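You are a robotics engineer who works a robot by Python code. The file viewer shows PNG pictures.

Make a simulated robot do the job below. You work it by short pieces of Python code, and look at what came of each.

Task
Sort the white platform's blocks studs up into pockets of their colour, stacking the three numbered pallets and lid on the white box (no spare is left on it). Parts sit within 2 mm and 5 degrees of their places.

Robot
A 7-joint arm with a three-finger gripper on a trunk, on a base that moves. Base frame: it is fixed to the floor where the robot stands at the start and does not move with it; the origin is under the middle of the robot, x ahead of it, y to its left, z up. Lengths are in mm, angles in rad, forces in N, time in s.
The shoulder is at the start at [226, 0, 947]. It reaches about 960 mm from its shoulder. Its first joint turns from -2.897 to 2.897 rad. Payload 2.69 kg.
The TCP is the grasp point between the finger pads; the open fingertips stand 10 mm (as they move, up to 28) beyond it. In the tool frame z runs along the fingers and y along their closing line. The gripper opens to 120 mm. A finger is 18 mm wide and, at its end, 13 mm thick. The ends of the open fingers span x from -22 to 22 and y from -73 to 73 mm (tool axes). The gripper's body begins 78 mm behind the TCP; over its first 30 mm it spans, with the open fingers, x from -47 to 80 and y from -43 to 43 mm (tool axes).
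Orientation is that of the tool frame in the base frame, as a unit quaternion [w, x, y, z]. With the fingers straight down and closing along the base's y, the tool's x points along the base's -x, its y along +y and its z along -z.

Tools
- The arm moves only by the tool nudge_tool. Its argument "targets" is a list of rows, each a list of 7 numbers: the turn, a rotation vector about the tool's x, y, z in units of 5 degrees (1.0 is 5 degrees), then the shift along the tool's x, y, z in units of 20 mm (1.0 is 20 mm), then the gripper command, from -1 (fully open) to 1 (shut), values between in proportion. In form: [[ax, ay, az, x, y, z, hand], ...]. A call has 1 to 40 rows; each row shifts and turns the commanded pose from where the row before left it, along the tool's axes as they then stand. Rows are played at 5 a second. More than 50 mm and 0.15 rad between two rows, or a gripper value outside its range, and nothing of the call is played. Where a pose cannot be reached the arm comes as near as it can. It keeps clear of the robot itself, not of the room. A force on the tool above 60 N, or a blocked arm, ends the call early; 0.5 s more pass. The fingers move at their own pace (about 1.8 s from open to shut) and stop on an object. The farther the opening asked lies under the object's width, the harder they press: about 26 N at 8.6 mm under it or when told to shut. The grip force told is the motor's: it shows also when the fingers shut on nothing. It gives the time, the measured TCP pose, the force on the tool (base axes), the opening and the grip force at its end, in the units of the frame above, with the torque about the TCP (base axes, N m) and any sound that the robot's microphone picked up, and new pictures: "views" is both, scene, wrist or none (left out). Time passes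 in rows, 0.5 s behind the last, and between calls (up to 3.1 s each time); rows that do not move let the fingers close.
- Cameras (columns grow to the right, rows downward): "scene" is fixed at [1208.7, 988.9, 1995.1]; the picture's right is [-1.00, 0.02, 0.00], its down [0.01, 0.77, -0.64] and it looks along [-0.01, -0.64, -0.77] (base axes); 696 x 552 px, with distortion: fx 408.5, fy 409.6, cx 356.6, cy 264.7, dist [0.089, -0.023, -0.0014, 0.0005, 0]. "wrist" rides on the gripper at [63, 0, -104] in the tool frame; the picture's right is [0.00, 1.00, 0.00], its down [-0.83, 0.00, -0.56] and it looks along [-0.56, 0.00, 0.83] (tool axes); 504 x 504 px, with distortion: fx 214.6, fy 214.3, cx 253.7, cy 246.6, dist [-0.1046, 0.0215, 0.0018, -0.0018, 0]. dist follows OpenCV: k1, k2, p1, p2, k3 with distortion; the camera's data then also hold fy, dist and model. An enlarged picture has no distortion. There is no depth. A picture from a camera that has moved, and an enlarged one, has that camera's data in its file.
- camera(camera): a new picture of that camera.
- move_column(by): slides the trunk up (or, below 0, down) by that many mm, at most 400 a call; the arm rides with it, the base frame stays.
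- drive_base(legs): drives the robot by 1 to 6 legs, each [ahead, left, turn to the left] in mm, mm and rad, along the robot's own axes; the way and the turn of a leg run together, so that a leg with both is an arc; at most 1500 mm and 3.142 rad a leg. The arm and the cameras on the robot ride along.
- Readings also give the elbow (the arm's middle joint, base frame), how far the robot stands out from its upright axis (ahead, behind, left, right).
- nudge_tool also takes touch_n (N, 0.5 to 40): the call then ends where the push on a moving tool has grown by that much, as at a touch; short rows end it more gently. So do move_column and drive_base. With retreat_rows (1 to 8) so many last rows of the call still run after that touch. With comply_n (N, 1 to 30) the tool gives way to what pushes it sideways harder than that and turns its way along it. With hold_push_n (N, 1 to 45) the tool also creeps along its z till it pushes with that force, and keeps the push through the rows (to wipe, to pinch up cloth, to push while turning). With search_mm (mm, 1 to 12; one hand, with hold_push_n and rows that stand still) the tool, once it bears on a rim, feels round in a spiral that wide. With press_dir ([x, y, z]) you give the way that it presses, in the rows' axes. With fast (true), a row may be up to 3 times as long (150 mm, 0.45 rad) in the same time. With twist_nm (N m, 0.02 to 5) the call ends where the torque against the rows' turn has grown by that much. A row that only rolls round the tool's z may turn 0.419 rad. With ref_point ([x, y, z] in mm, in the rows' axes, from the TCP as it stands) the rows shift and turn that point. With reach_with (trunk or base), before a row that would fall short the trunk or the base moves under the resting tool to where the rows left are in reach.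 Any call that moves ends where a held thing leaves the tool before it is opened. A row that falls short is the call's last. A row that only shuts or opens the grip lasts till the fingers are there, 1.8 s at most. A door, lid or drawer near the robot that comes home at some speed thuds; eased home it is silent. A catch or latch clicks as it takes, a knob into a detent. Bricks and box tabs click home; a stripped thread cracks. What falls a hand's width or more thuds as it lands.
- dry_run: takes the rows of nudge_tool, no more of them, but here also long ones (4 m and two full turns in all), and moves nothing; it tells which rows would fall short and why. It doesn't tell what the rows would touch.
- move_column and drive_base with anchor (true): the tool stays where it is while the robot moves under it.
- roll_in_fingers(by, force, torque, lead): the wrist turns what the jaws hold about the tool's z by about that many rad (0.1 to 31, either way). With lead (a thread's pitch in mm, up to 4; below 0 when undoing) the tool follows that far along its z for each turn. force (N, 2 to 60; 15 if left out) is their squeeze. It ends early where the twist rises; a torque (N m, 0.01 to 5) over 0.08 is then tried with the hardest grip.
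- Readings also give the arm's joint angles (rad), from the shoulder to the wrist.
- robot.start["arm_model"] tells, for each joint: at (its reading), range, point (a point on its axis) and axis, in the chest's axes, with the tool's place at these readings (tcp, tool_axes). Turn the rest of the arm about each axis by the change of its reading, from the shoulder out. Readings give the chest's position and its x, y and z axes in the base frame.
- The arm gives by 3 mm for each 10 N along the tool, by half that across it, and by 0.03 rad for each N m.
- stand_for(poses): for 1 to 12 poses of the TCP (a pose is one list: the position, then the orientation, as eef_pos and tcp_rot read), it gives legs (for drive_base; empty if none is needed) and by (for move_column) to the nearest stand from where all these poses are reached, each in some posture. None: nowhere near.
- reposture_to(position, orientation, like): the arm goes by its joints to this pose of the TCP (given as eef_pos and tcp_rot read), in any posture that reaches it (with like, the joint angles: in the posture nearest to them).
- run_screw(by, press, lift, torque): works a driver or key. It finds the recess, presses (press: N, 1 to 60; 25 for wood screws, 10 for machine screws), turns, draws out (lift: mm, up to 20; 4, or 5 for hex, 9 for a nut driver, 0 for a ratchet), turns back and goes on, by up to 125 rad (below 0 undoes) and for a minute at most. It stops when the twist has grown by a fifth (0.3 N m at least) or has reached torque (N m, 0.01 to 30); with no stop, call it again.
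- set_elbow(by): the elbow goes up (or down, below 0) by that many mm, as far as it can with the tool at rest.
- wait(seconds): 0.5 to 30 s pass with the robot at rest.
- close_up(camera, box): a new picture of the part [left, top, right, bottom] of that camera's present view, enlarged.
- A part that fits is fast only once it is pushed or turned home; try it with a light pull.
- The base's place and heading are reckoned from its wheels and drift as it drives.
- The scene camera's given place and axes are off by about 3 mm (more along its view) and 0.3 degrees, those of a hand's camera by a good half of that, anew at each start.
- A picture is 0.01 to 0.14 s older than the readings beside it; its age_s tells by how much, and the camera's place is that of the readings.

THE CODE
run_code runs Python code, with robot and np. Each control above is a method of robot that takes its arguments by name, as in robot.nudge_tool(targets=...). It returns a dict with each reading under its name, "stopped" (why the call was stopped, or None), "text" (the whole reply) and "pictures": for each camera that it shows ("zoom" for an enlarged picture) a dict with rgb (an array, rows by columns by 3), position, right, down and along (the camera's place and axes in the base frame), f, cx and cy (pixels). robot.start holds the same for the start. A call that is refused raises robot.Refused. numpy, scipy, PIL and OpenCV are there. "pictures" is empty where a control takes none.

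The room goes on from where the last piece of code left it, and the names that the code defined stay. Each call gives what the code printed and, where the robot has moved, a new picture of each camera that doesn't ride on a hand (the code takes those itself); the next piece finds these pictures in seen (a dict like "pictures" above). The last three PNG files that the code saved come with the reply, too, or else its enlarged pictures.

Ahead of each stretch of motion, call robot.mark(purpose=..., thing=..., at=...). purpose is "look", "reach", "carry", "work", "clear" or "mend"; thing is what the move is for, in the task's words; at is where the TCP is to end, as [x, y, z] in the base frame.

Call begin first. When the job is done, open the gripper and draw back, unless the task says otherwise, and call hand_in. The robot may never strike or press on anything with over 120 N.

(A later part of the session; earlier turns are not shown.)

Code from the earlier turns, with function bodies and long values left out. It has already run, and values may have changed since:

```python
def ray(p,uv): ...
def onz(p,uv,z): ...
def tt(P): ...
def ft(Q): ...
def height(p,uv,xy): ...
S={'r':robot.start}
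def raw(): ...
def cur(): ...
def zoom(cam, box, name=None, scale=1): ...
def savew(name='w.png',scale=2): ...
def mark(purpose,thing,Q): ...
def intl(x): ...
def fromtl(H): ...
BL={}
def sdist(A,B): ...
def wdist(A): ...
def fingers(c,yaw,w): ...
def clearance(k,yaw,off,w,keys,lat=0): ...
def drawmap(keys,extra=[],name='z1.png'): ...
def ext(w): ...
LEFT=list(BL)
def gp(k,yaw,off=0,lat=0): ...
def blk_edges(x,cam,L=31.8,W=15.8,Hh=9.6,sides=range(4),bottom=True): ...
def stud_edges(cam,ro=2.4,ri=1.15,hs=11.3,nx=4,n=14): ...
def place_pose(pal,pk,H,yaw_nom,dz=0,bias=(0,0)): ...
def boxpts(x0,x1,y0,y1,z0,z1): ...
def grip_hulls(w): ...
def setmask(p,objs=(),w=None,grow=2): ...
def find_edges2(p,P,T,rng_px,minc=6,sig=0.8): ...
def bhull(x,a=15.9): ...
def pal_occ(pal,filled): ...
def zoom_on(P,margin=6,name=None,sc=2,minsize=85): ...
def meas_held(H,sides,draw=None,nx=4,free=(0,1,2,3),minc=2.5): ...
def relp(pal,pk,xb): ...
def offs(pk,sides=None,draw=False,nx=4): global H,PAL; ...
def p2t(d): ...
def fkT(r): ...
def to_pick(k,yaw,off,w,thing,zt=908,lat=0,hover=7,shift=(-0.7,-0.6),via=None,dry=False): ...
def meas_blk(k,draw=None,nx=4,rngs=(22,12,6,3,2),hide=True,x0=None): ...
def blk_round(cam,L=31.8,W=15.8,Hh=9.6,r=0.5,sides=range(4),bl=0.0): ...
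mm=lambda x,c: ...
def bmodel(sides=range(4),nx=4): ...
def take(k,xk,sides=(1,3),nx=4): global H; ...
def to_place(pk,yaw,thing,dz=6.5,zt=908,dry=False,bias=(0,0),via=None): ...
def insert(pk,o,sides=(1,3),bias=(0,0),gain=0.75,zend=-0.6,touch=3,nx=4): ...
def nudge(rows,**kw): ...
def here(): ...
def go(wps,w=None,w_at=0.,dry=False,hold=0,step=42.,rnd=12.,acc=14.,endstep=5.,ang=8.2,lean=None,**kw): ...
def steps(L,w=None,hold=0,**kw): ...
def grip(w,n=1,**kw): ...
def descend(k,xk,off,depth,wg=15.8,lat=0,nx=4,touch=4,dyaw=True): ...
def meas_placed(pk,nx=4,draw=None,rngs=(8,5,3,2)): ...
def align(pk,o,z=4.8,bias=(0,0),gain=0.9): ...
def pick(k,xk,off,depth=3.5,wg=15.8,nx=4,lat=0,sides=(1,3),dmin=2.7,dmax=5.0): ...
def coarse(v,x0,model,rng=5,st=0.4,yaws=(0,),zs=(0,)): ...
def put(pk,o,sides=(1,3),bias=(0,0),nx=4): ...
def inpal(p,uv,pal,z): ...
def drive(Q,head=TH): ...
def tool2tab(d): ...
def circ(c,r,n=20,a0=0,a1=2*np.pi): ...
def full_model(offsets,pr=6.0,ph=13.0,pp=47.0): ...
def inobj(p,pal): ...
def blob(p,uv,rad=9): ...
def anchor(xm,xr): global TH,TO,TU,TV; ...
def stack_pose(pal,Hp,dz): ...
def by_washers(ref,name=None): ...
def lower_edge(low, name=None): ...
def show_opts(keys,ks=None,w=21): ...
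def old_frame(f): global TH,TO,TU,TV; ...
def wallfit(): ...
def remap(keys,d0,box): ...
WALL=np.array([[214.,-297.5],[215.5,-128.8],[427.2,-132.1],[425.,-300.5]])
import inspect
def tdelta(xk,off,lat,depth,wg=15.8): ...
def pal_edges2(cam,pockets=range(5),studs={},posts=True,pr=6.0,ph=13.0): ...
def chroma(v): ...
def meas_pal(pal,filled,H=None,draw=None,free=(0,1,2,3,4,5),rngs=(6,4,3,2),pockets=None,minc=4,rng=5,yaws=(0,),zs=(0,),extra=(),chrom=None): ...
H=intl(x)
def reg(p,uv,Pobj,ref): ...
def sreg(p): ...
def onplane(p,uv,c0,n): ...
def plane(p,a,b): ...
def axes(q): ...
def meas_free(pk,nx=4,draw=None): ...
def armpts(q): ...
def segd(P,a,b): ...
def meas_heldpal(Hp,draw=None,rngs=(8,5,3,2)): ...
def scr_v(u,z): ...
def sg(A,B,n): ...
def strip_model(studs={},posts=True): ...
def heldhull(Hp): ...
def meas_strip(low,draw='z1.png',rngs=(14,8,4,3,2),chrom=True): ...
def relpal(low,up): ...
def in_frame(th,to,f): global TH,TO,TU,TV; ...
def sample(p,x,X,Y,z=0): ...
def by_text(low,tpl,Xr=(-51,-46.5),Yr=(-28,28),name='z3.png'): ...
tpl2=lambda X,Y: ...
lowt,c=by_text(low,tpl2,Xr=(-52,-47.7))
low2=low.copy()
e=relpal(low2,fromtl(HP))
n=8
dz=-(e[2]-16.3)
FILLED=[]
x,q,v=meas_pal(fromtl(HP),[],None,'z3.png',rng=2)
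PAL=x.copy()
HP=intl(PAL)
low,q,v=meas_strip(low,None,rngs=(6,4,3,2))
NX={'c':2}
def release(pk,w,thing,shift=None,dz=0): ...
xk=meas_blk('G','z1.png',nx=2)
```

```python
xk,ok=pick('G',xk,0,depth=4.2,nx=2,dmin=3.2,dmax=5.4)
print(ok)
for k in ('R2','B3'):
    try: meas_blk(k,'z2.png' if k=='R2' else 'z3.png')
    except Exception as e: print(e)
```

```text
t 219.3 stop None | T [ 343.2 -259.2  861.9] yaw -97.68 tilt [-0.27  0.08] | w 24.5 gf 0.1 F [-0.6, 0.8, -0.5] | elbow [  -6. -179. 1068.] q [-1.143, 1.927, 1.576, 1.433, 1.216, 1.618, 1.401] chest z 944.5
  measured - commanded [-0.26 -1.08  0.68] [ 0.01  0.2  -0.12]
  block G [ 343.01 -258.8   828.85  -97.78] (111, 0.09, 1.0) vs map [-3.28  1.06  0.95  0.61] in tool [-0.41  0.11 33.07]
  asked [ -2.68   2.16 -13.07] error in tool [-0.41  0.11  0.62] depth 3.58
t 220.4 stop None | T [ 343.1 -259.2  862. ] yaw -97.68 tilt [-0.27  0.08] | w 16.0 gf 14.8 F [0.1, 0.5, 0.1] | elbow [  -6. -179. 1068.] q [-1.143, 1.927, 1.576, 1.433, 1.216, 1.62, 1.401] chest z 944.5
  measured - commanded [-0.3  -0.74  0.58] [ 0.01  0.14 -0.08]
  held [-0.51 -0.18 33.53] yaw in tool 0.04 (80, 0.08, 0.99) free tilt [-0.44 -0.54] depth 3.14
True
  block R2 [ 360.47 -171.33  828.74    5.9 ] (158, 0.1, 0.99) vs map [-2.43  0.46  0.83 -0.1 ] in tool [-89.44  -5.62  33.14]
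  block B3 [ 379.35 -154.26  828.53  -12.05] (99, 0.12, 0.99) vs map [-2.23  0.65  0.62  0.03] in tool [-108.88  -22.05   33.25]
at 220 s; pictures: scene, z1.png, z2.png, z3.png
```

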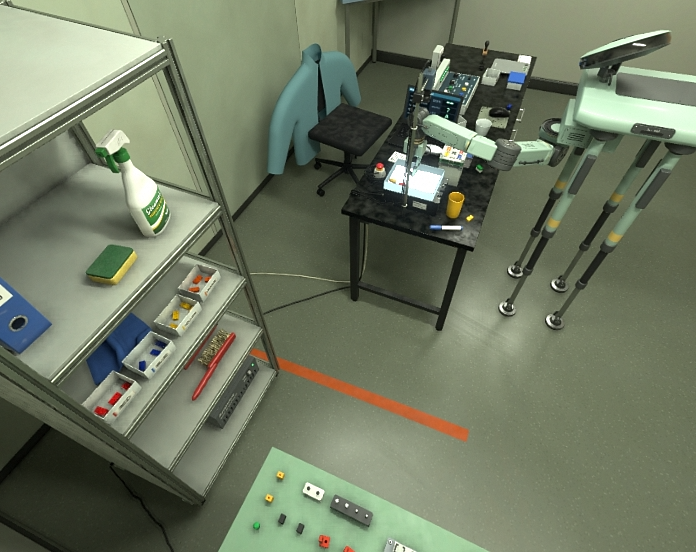

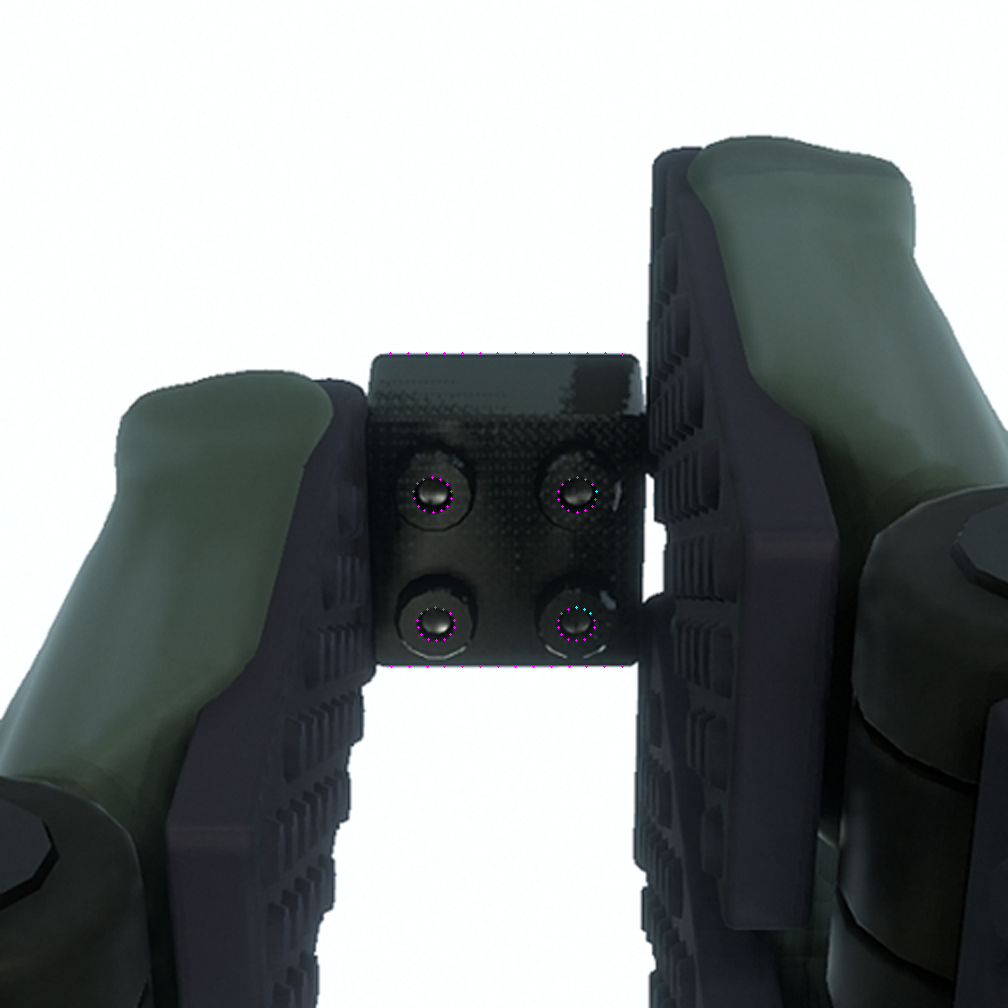

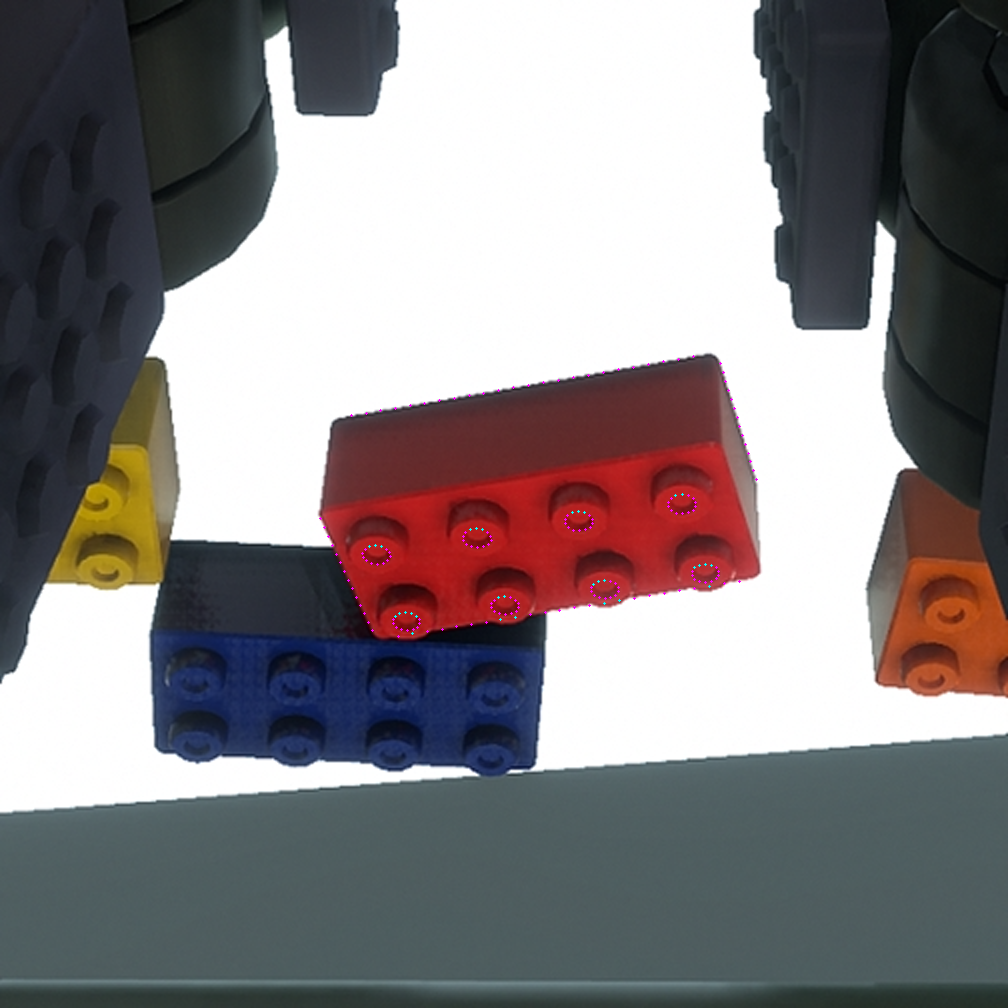

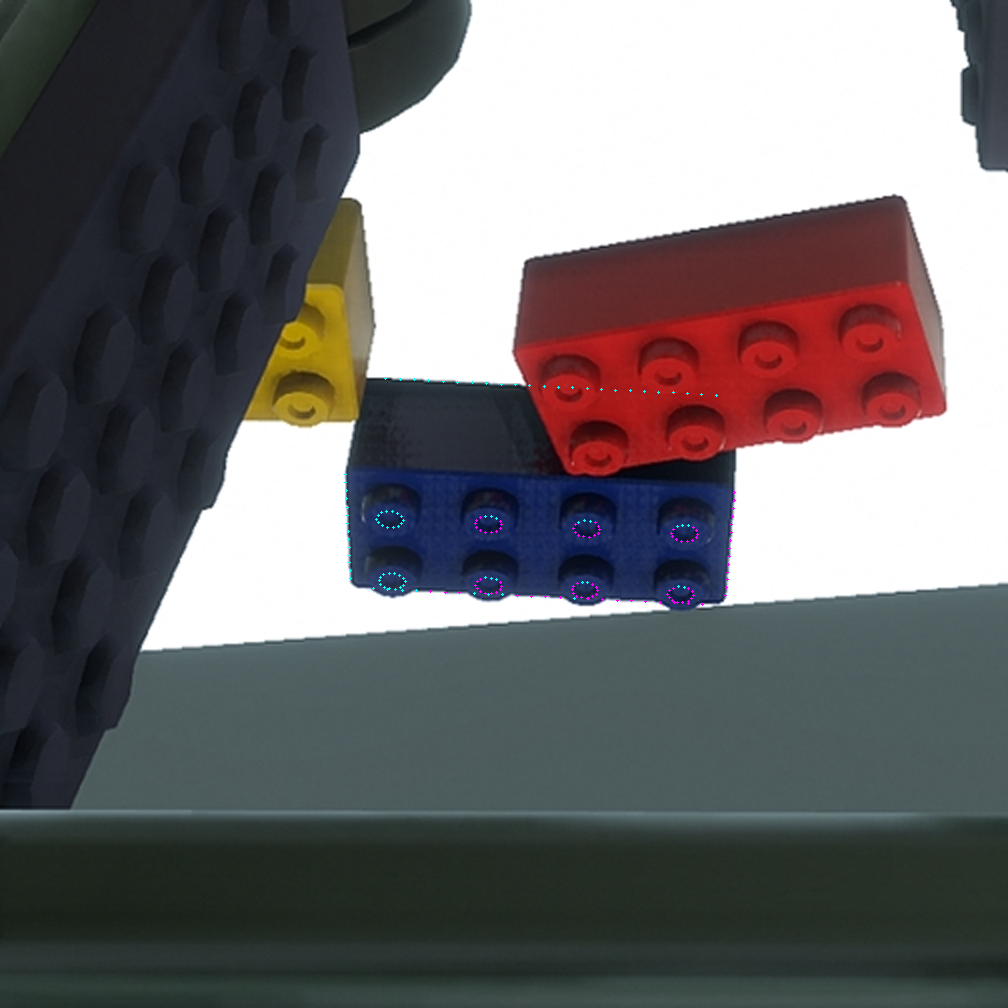

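```python
for k in LEFT: BL[k][:2]+=[-2.1,0.5]
WALL=WALL+[-2.1,0.5]
PAL[:]=[196.2,-409.6,878.2,0.4,0,0]
r=to_place('c',-90,'black block',dz=9)
o=offs('c',(1,3),True,nx=2)
```

```text
t 223.0 stop None | T [ 196.4 -411.5  919.6] yaw -89.57 tilt [-0.11  0.19] | w 16.0 gf 15.3 F [-0.3, 1.0, 0.2] | elbow [ -60. -167. 1091.] q [-1.304, 1.957, 1.203, 2.032, 1.059, 1.705, 0.717] chest z 944.8
  measured - commanded [ 0.35 -1.42 -1.11] [ 0.19  0.11 -0.  ]
  held [-0.17 -0.15 32.88] moved [ 0.34  0.03 -0.65] (76, 0.13, 0.88)
  pallet [ 195.37 -410.09  877.54    0.32    0.1     0.01] (128, 0.08, 0.99)  OFFSET [ 1.05 -1.19  9.21 -0.06]
at 223 s; pictures: scene, z1.png, z2.png
```

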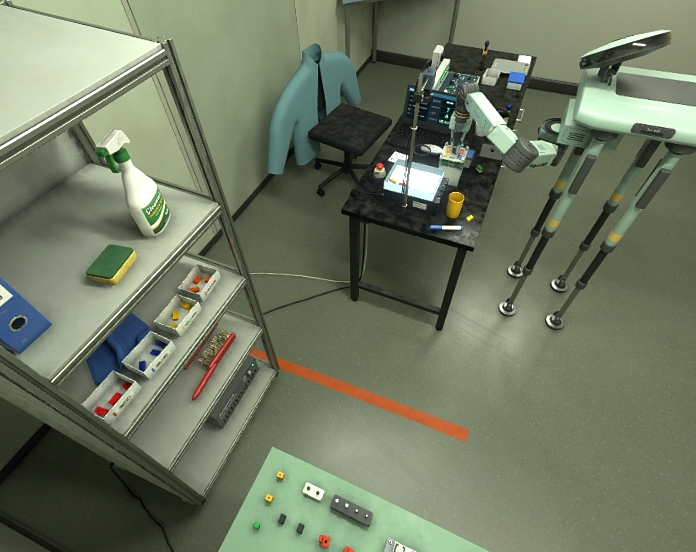

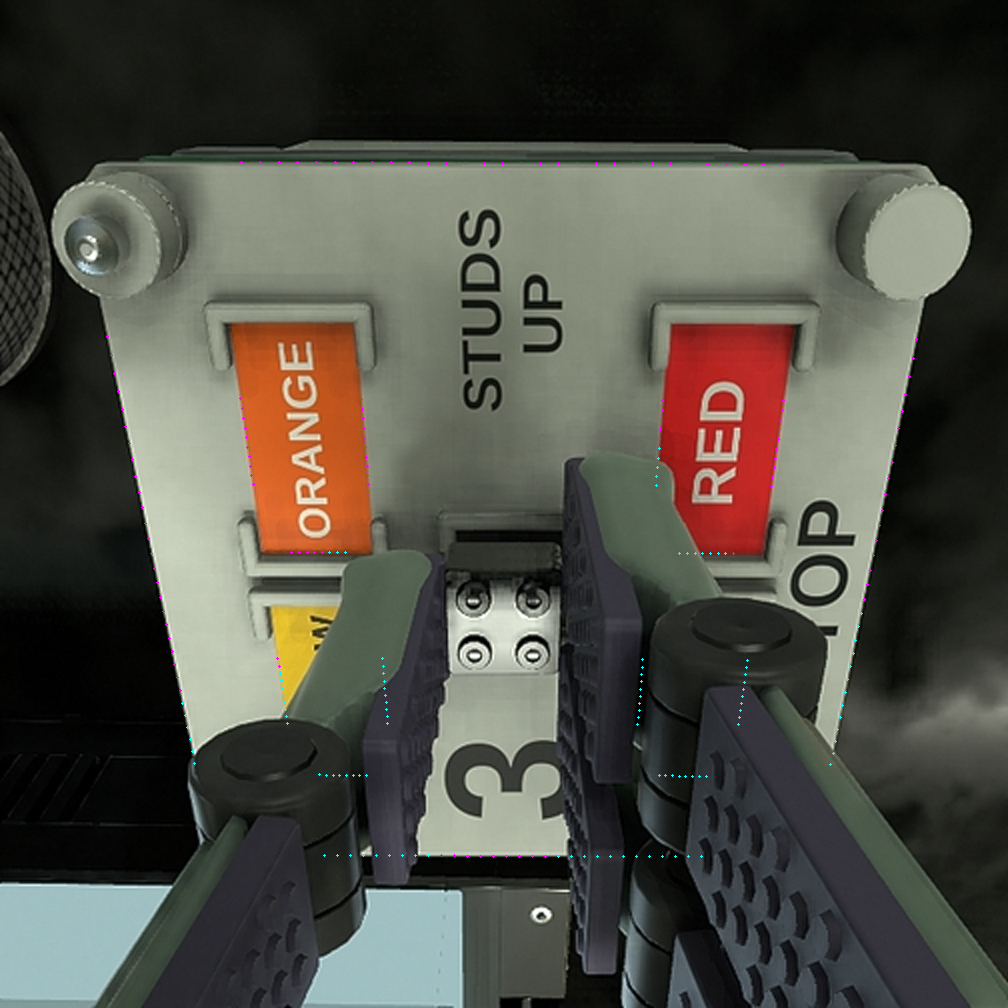

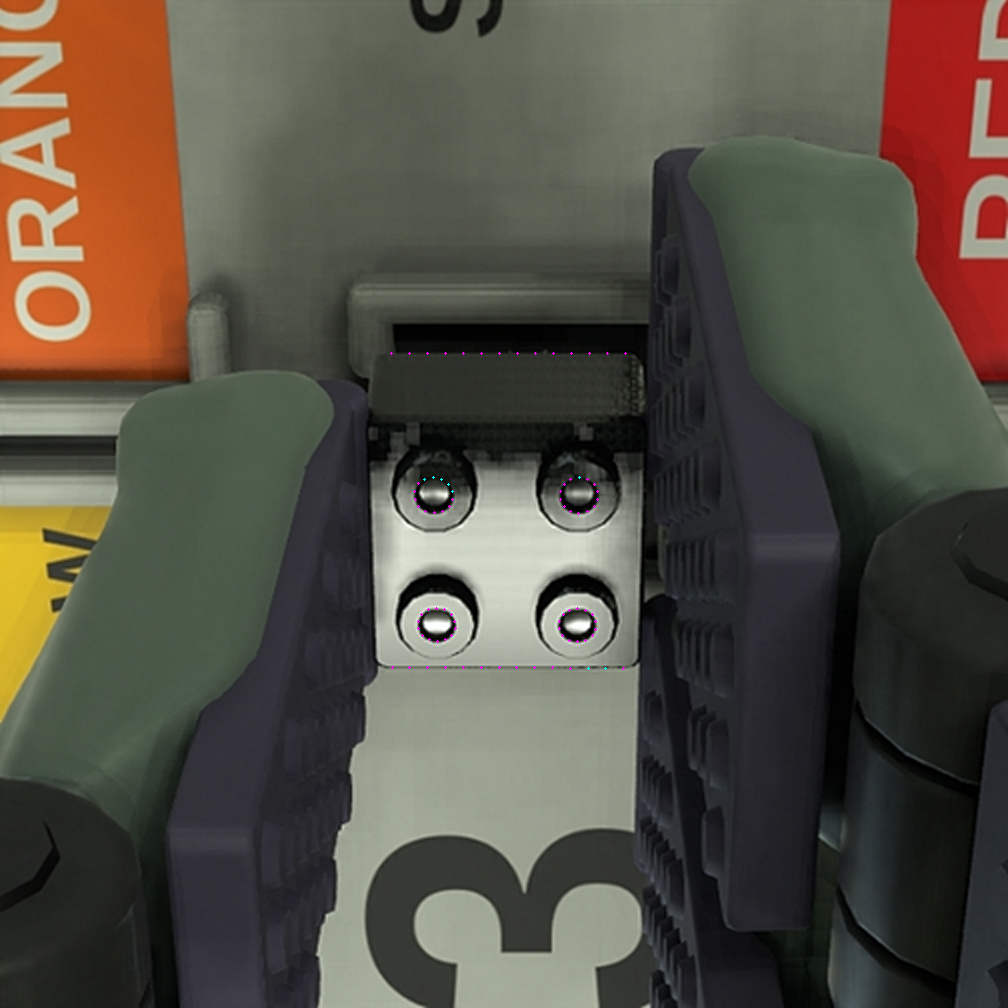

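```python
H=(np.array([-0.3,-0.16,33.15]),H[1]);o=relp(PAL,'c',fromtl(H));print(o)
o=align('c',o,gain=0.8)
assert np.abs(o[:2]).max()<1.0
o=insert('c',o,None,gain=0.5,zend=0.0,touch=7,nx=2)
x,q,v=meas_held(H,(1,3),'z2.png',nx=2);print(intl(x)[0],q)
```

```text
[ 1.05 -1.06  8.94 -0.06]
t 223.7 stop None | T [ 196.  -410.1  916.4] yaw -89.53 tilt [-0.08  0.17] | w 16.0 gf 14.9 F [0.1, -0.5, -0.3] | elbow [ -62. -166. 1088.] q [-1.307, 1.951, 1.208, 2.039, 1.065, 1.702, 0.719] chest z 944.8
  measured - commanded [ 0.69 -0.44  0.16] [0.12 0.05 0.03]
  pallet [ 195.45 -409.95  878.07    0.43    0.06   -0.08] (130, 0.1, 1.0)  OFFSET [ 0.6   0.18  5.21 -0.13]
  asked [-0.85  0.85] -4.14026912949278 got [-0.45  1.25 -3.73 -0.07]
t 224.8 stop None | T [ 195.3 -410.8  911.9] yaw -89.55 tilt [-0.11  0.2 ] | w 16.0 gf 14.9 F [-0.6, -0.8, 1.2] | elbow [ -61. -163. 1088.] q [-1.309, 1.946, 1.215, 2.049, 1.072, 1.693, 0.716] chest z 944.9
  measured - commanded [ 0.12 -0.85  0.83] [0.11 0.06 0.  ]
  pallet [ 195.44 -410.29  878.39    0.38    0.03   -0.07] (125, 0.12, 1.0)  OFFSET [-0.08 -0.1   0.39 -0.11]
  asked [-0.3  -0.09] -5.206029436058754 got [-0.68 -0.28 -4.82  0.02]
[-2.33 -0.35 37.11] (62, 0.17, 0.95)
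at 225 s; pictures: scene, z1.png, z2.png
```

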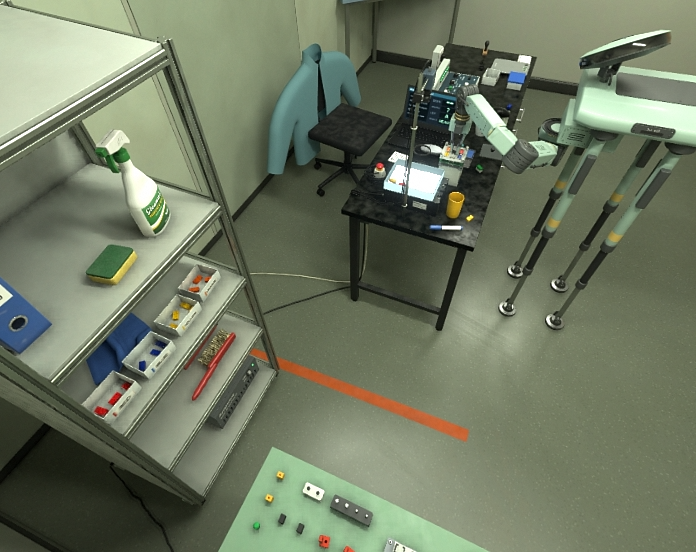

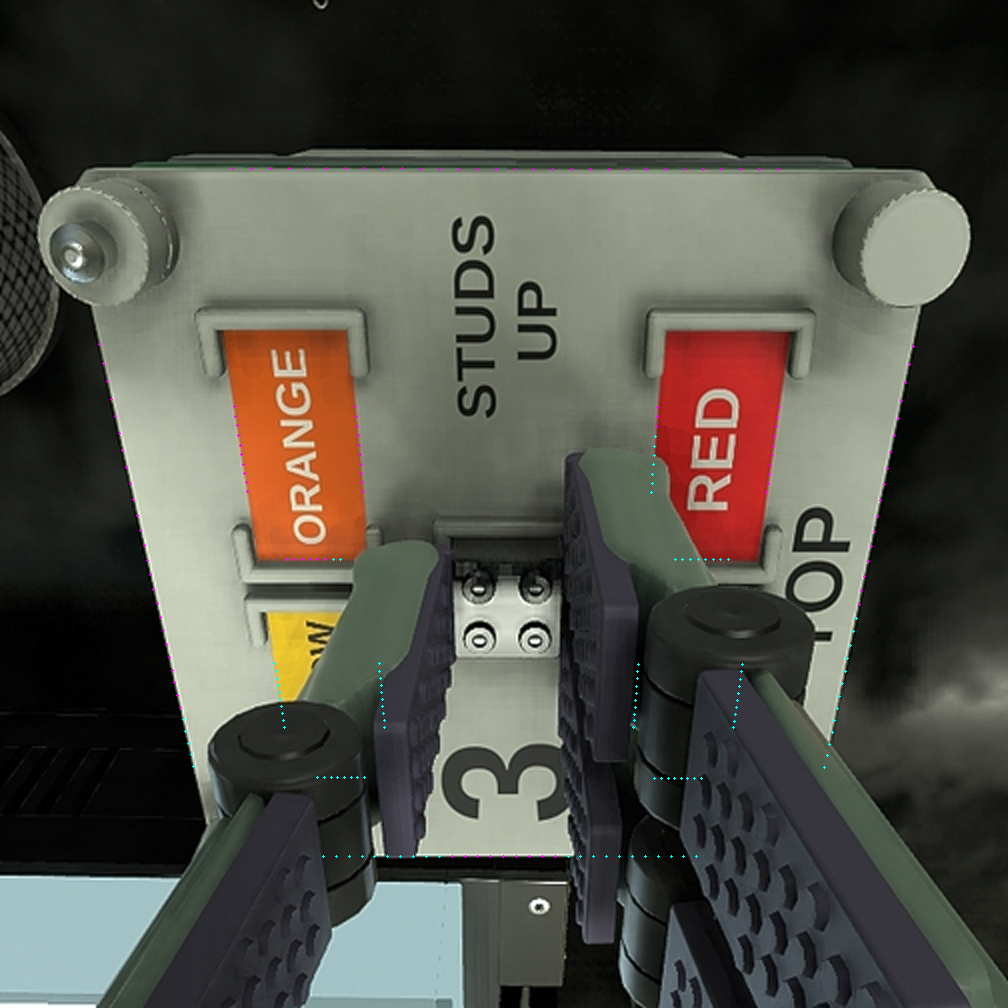

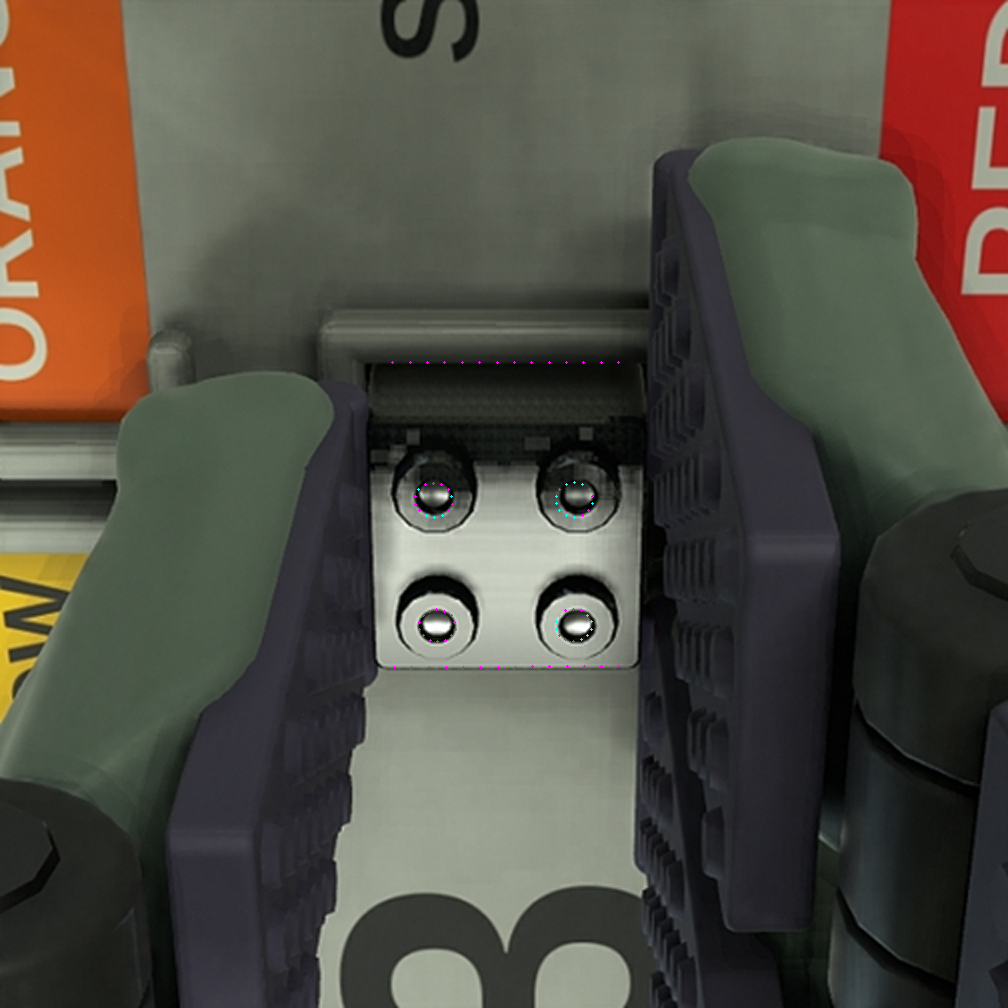

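```python
release('c',21,'black block')
def tab(k,keys,w=20.5,offs=(-12,-10,-9,-8,-6,-4,-2,0,2,4,6,8,10)):
    yaw=BL[k][3]
    for lat in (-1,0,1): print(k,lat,[(off,round(float(clearance(k,yaw,off,w,keys,lat)[0]),1),clearance(k,yaw,off,w,keys,lat)[1]) for off in offs])
tab('R2',LEFT,offs=(-12,-10,-9,-8,-7,-6))
tab('Y2',['B3','O3'],offs=(-8,-6,-5,-4,-3,-2,0))
tab('B3',['O3'],offs=(0,2,4,6,8,10))
tab('O3',[],offs=(0,2,4,6,8,10))
```

```text
t 225.3 stop None | T [ 196.3 -410.7  910.3] yaw -89.56 tilt [-0.05  0.19] | w 21.3 gf 0.0 F [-0.5, 0.0, -0.1] | elbow [ -61. -162. 1086.] q [-1.309, 1.944, 1.216, 2.051, 1.073, 1.693, 0.714] chest z 944.8
  measured - commanded [ 1.1  -0.56 -1.06] [ 0.07 -0.01 -0.  ]
   c [-0.16  0.06  0.   -0.01] (46, 0.07, 1.0)
R2 -1 [(-12, 0.9, 'O3'), (-10, 2.9, 'O3'), (-9, 2.8, 'B3'), (-8, 1.8, 'B3'), (-7, 0.8, 'B3'), (-6, -0.2, 'B3')]
R2 0 [(-12, 0.9, 'O3'), (-10, 2.9, 'O3'), (-9, 2.8, 'B3'), (-8, 1.8, 'B3'), (-7, 0.8, 'B3'), (-6, -0.2, 'B3')]
R2 1 [(-12, 1.1, 'O3'), (-10, 3.0, 'O3'), (-9, 2.8, 'B3'), (-8, 1.8, 'B3'), (-7, 0.8, 'B3'), (-6, -0.2, 'B3')]
Y2 -1 [(-8, -3.5, 'B3'), (-6, -1.5, 'B3'), (-5, -0.5, 'B3'), (-4, 0.5, 'B3'), (-3, 1.5, 'B3'), (-2, 0.6, 'wall'), (0, -1.3, 'wall')]
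Y2 0 [(-8, -3.4, 'B3'), (-6, -1.4, 'B3'), (-5, -0.4, 'B3'), (-4, 0.6, 'B3'), (-3, 1.6, 'B3'), (-2, 0.8, 'wall'), (0, -1.2, 'wall')]
Y2 1 [(-8, -3.4, 'B3'), (-6, -1.4, 'B3'), (-5, -0.4, 'B3'), (-4, 0.6, 'B3'), (-3, 1.6, 'B3'), (-2, 0.9, 'wall'), (0, -1.1, 'wall')]
B3 -1 [(0, -2.0, 'wall'), (2, -1.6, 'wall'), (4, -1.2, 'wall'), (6, -0.8, 'wall'), (8, -0.5, 'wall'), (10, -0.1, 'wall')]
B3 0 [(0, -1.0, 'wall'), (2, -0.6, 'wall'), (4, -0.3, 'wall'), (6, 0.1, 'wall'), (8, 0.5, 'wall'), (10, 0.9, 'wall')]
B3 1 [(0, -0.1, 'wall'), (2, 0.3, 'wall'), (4, 0.7, 'wall'), (6, 1.1, 'wall'), (8, 1.5, 'wall'), (10, 1.9, 'wall')]
O3 -1 [(0, -1.5, 'wall'), (2, -1.0, 'wall'), (4, -0.5, 'wall'), (6, -0.0, 'wall'), (8, 0.5, 'wall'), (10, 1.0, 'wall')]
O3 0 [(0, -0.5, 'wall'), (2, -0.0, 'wall'), (4, 0.5, 'wall'), (6, 1.0, 'wall'), (8, 1.4, 'wall'), (10, 1.9, 'wall')]
O3 1 [(0, 0.4, 'wall'), (2, 0.9, 'wall'), (4, 1.4, 'wall'), (6, 1.9, 'wall'), (8, 2.4, 'wall'), (10, 2.9, 'wall')]
at 225 s; pictures: scene, z2.png
```

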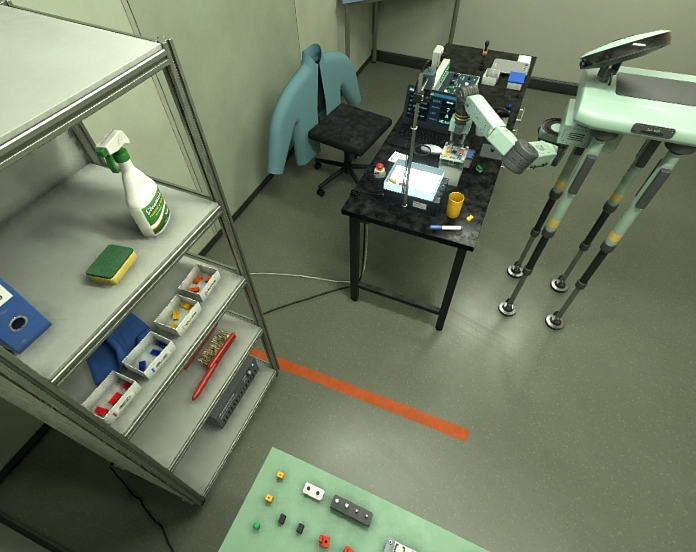

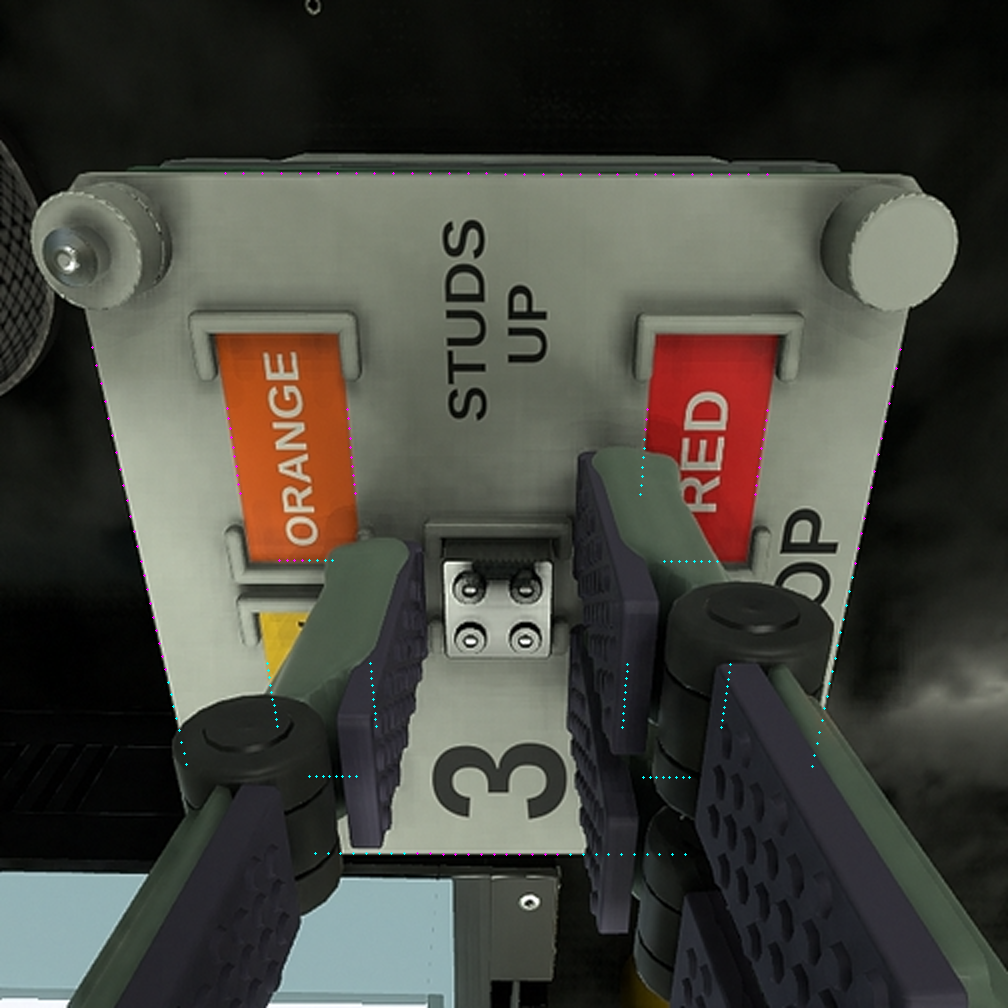

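```python
yaw=BL['R2'][3]
r=to_pick('R2',yaw,-9.5,21,'red block',hover=8,shift=(0,0.3))
xk=meas_blk('R2','z1.png')
for k in ('B3','Y2','O3'):
    try: meas_blk(k,None)
    except Exception as e: print(e)
savew()
```

```text
t 229.1 stop None | T [ 353.5 -171.4  872.8] yaw 5.96 tilt [0.17 0.03] | w 21.3 gf 0.1 F [0.4, 0.1, -0.7] | elbow [  -7. -180. 1066.] q [-1.147, 1.913, 1.609, 1.196, 1.241, 1.658, -0.171] chest z 945.2
  measured - commanded [ 2.13  0.56 -0.1 ] [ 0.03 -0.17 -0.03]
  block R2 [ 361.75 -171.87  828.28    5.73] (170, 0.13, 1.0) vs map [ 0.94 -0.58  0.38 -0.27] in tool [ 8.05  1.35 44.5 ]
  block B3 [ 380.54 -155.16  828.35  -12.15] (167, 0.06, 1.0) vs map [ 1.06 -0.75  0.44 -0.07] in tool [ 28.48 -13.31  44.51]
  block Y2 [ 406.36 -181.35  828.21   -8.94] (189, 0.09, 1.0) vs map [ 1.04 -0.77  0.31 -0.09] in tool [51.44 15.42 44.67]
  block O3 [ 320.62 -154.64  828.72  -15.26] (32, 0.04, 1.0) vs map [ 1.37 -0.46  0.82 -0.05] in tool [-31.06 -20.06  43.99]
at 229 s; pictures: scene, z1.png, w.png
```

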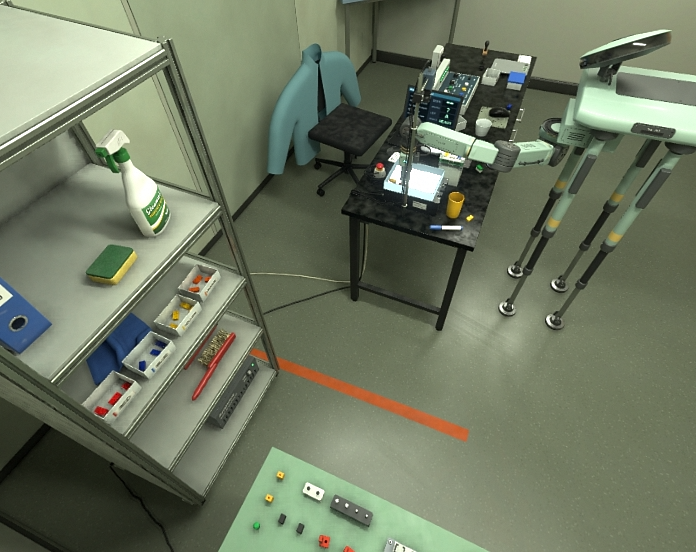

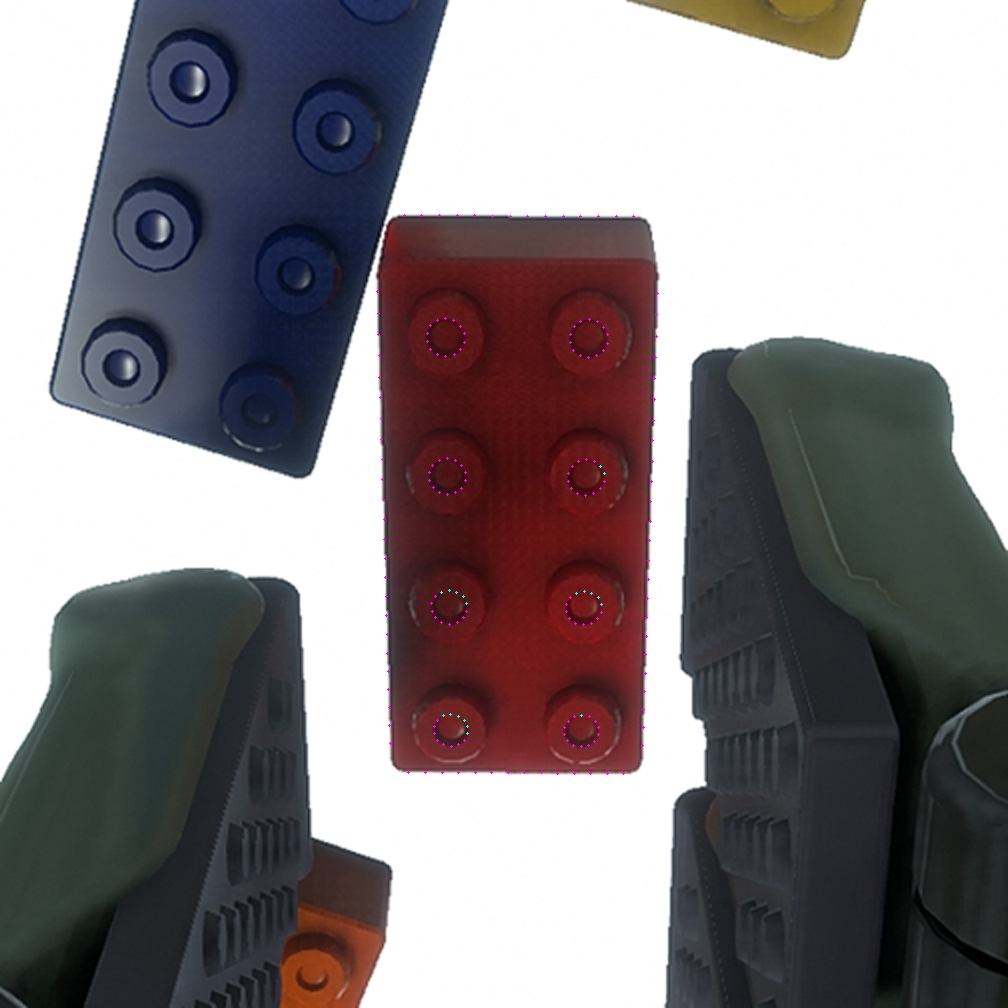

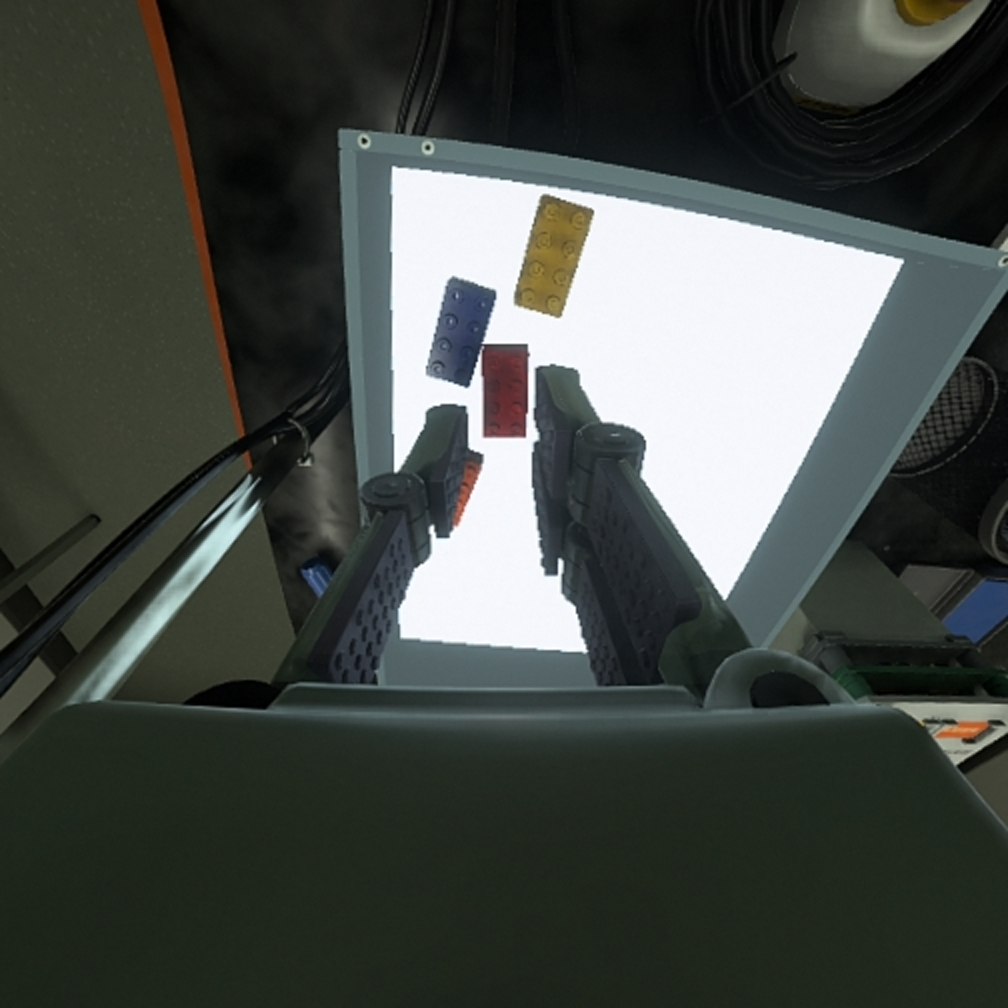

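```python
for k in LEFT: BL[k][:2]+=[1.05,-0.7]
WALL=WALL+[1.05,-0.7]
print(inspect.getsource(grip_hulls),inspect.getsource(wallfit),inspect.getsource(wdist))
ZF=zoom('wrist',[165,190,255,280],'z1.png',2)
ZW=zoom('wrist',[140,55,300,215],'z2.png',2)
```

```text
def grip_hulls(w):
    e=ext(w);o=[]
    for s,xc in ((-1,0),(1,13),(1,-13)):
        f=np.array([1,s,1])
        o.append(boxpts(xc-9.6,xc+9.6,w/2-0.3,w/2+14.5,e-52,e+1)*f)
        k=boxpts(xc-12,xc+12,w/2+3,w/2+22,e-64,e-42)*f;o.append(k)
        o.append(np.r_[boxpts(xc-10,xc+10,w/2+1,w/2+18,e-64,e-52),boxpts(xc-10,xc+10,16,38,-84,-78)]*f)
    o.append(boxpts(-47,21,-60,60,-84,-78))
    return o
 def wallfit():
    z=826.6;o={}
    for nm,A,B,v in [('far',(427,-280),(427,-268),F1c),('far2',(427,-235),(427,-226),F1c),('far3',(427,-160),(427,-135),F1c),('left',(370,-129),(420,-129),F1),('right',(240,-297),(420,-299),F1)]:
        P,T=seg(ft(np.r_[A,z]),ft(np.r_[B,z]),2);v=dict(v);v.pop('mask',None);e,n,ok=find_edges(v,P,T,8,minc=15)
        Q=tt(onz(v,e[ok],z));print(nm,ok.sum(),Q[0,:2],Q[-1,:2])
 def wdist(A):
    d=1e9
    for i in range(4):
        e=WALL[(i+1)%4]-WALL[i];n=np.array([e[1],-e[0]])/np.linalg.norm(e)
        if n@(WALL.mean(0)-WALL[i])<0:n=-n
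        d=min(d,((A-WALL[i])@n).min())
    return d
at 229 s; pictures: z1.png, z2.png
```

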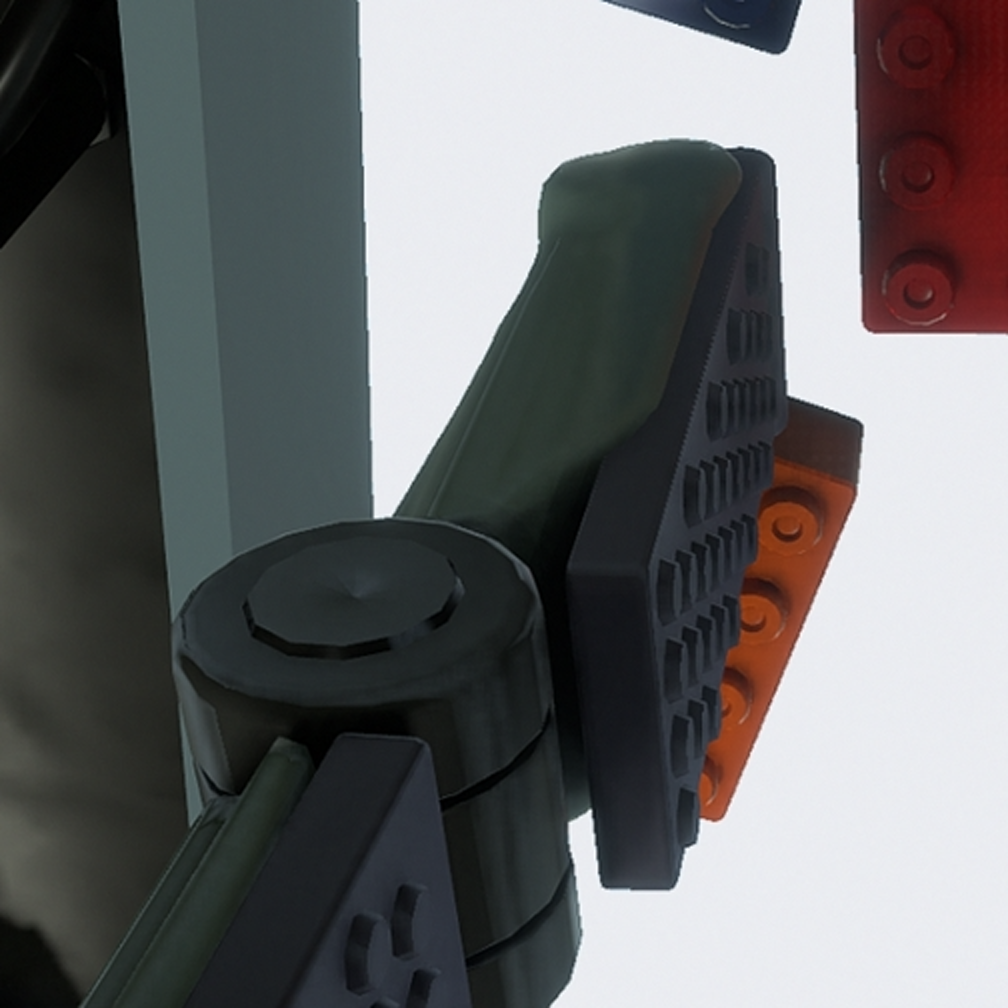

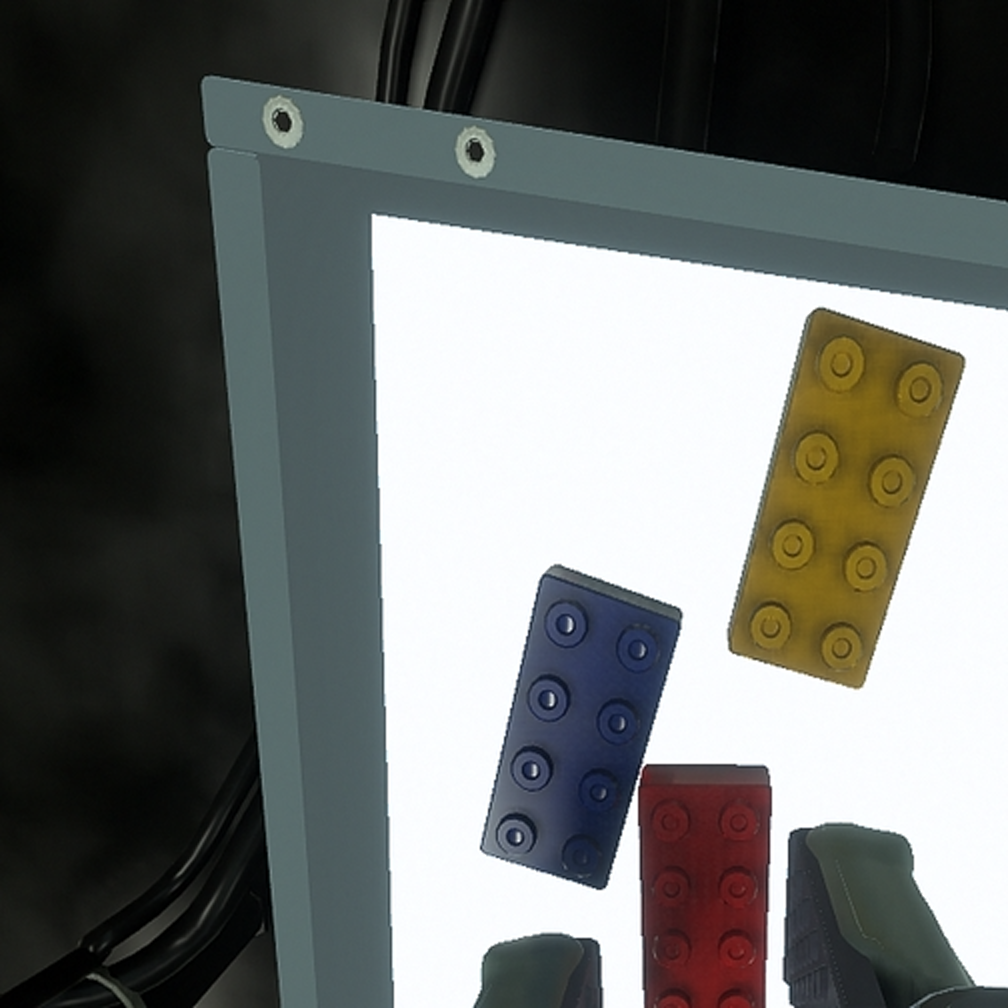

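```python
p,R=cur();w_=S['r']['width']
def onx(pic,uv,x):
    c,v=ray(pic,np.array(uv)/2);c=R.T@(c-p);v=R.T@v[0];return c+v*(x-c[0])/v[0]
for nm,uv,x in [('pad tip',(772,153),9),('pad top',(645,570),9),('tip outer',(542,190),7),('tip outer2',(539,245),7),('mid',(500,322),7),('upper',(395,515),7),('knuckle c',(350,590),11),('knuckle out',(173,635),10)]:
    a=onx(ZF,uv,x);print(nm,'thickness %.1f'%(-a[1]-w_/2),'above tip %.1f'%(ext(w_)-a[2]))
zf=xk[2]-0.3
foot=[tt(onz(ZW,np.array(uv)/2,zf)) for uv in [(372,214),(381,560),(392,1000)]]+[tt(onz(ZF,np.array((372,500))/2,zf))];print('left foot',np.array(foot))
print('far foot',[tt(onz(ZW,np.array(uv)/2,zf)) for uv in [(372,214),(800,278),(1000,308)]])
print('corner rim',tt(height(ZW,np.array((259,155))/2,ft(foot[0]))))
print(WALL)
xk,ok=pick('R2',xk,-9.4,depth=3.6)
print(ok)
```

```text
pad tip thickness 0.1 above tip 2.7
pad top thickness 1.8 above tip 48.5
tip outer thickness 13.7 above tip 3.5
tip outer2 thickness 12.6 above tip 11.3
mid thickness 13.0 above tip 21.0
upper thickness 14.3 above tip 40.7
knuckle c thickness 12.8 above tip 53.3
knuckle out thickness 19.6 above tip 55.1
left foot [[ 426.26 -132.29  827.98]
 [ 395.7  -131.7   827.98]
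 [ 341.29 -130.6   827.98]
 [ 322.84 -130.54  827.98]]
far foot [array([ 426.26, -132.29,  827.98]), array([ 425.7 , -174.95,  827.98]), array([ 425.42, -195.56,  827.98])]
corner rim [ 426.21 -132.27  862.58]
[[ 212.95 -297.7 ]
 [ 214.45 -129.  ]
 [ 426.15 -132.3 ]
 [ 423.95 -300.7 ]]
t 230.3 stop None | T [ 352.8 -174.2  859.6] yaw 5.92 tilt [0.18 0.08] | w 21.3 gf 0.0 F [-0.3, 1.0, 0.4] | elbow [  -7. -177. 1060.] q [-1.155, 1.899, 1.616, 1.225, 1.248, 1.637, -0.187] chest z 945.2
  measured - commanded [ 2.02 -0.88 -1.76] [ 0.07 -0.13 -0.06]
  block R2 [ 362.41 -172.15  827.92    5.75] (174, 0.12, 1.0) vs map [ 0.55 -0.16  0.02 -0.25] in tool [ 9.64 -0.94 31.72]
  asked [ -1.17  -1.47 -11.46] error in tool [ 0.24 -0.94 -1.32] depth 4.92
t 231.4 stop None | T [ 352.8 -173.7  861.1] yaw 5.93 tilt [0.16 0.05] | w 16.0 gf 15.9 F [-0.4, -0.1, 0.2] | elbow [  -7. -177. 1060.] q [-1.155, 1.899, 1.616, 1.225, 1.248, 1.639, -0.187] chest z 945.2
  measured - commanded [ 1.33 -0.19  0.27] [ 0.02 -0.08 -0.04]
  held [ 9.69 -0.12 32.75] yaw in tool 0.02 (126, 0.12, 1.0) free tilt [-0.05 -0.06] depth 3.92
True
at 231 s; pictures: scene, z1.png
```

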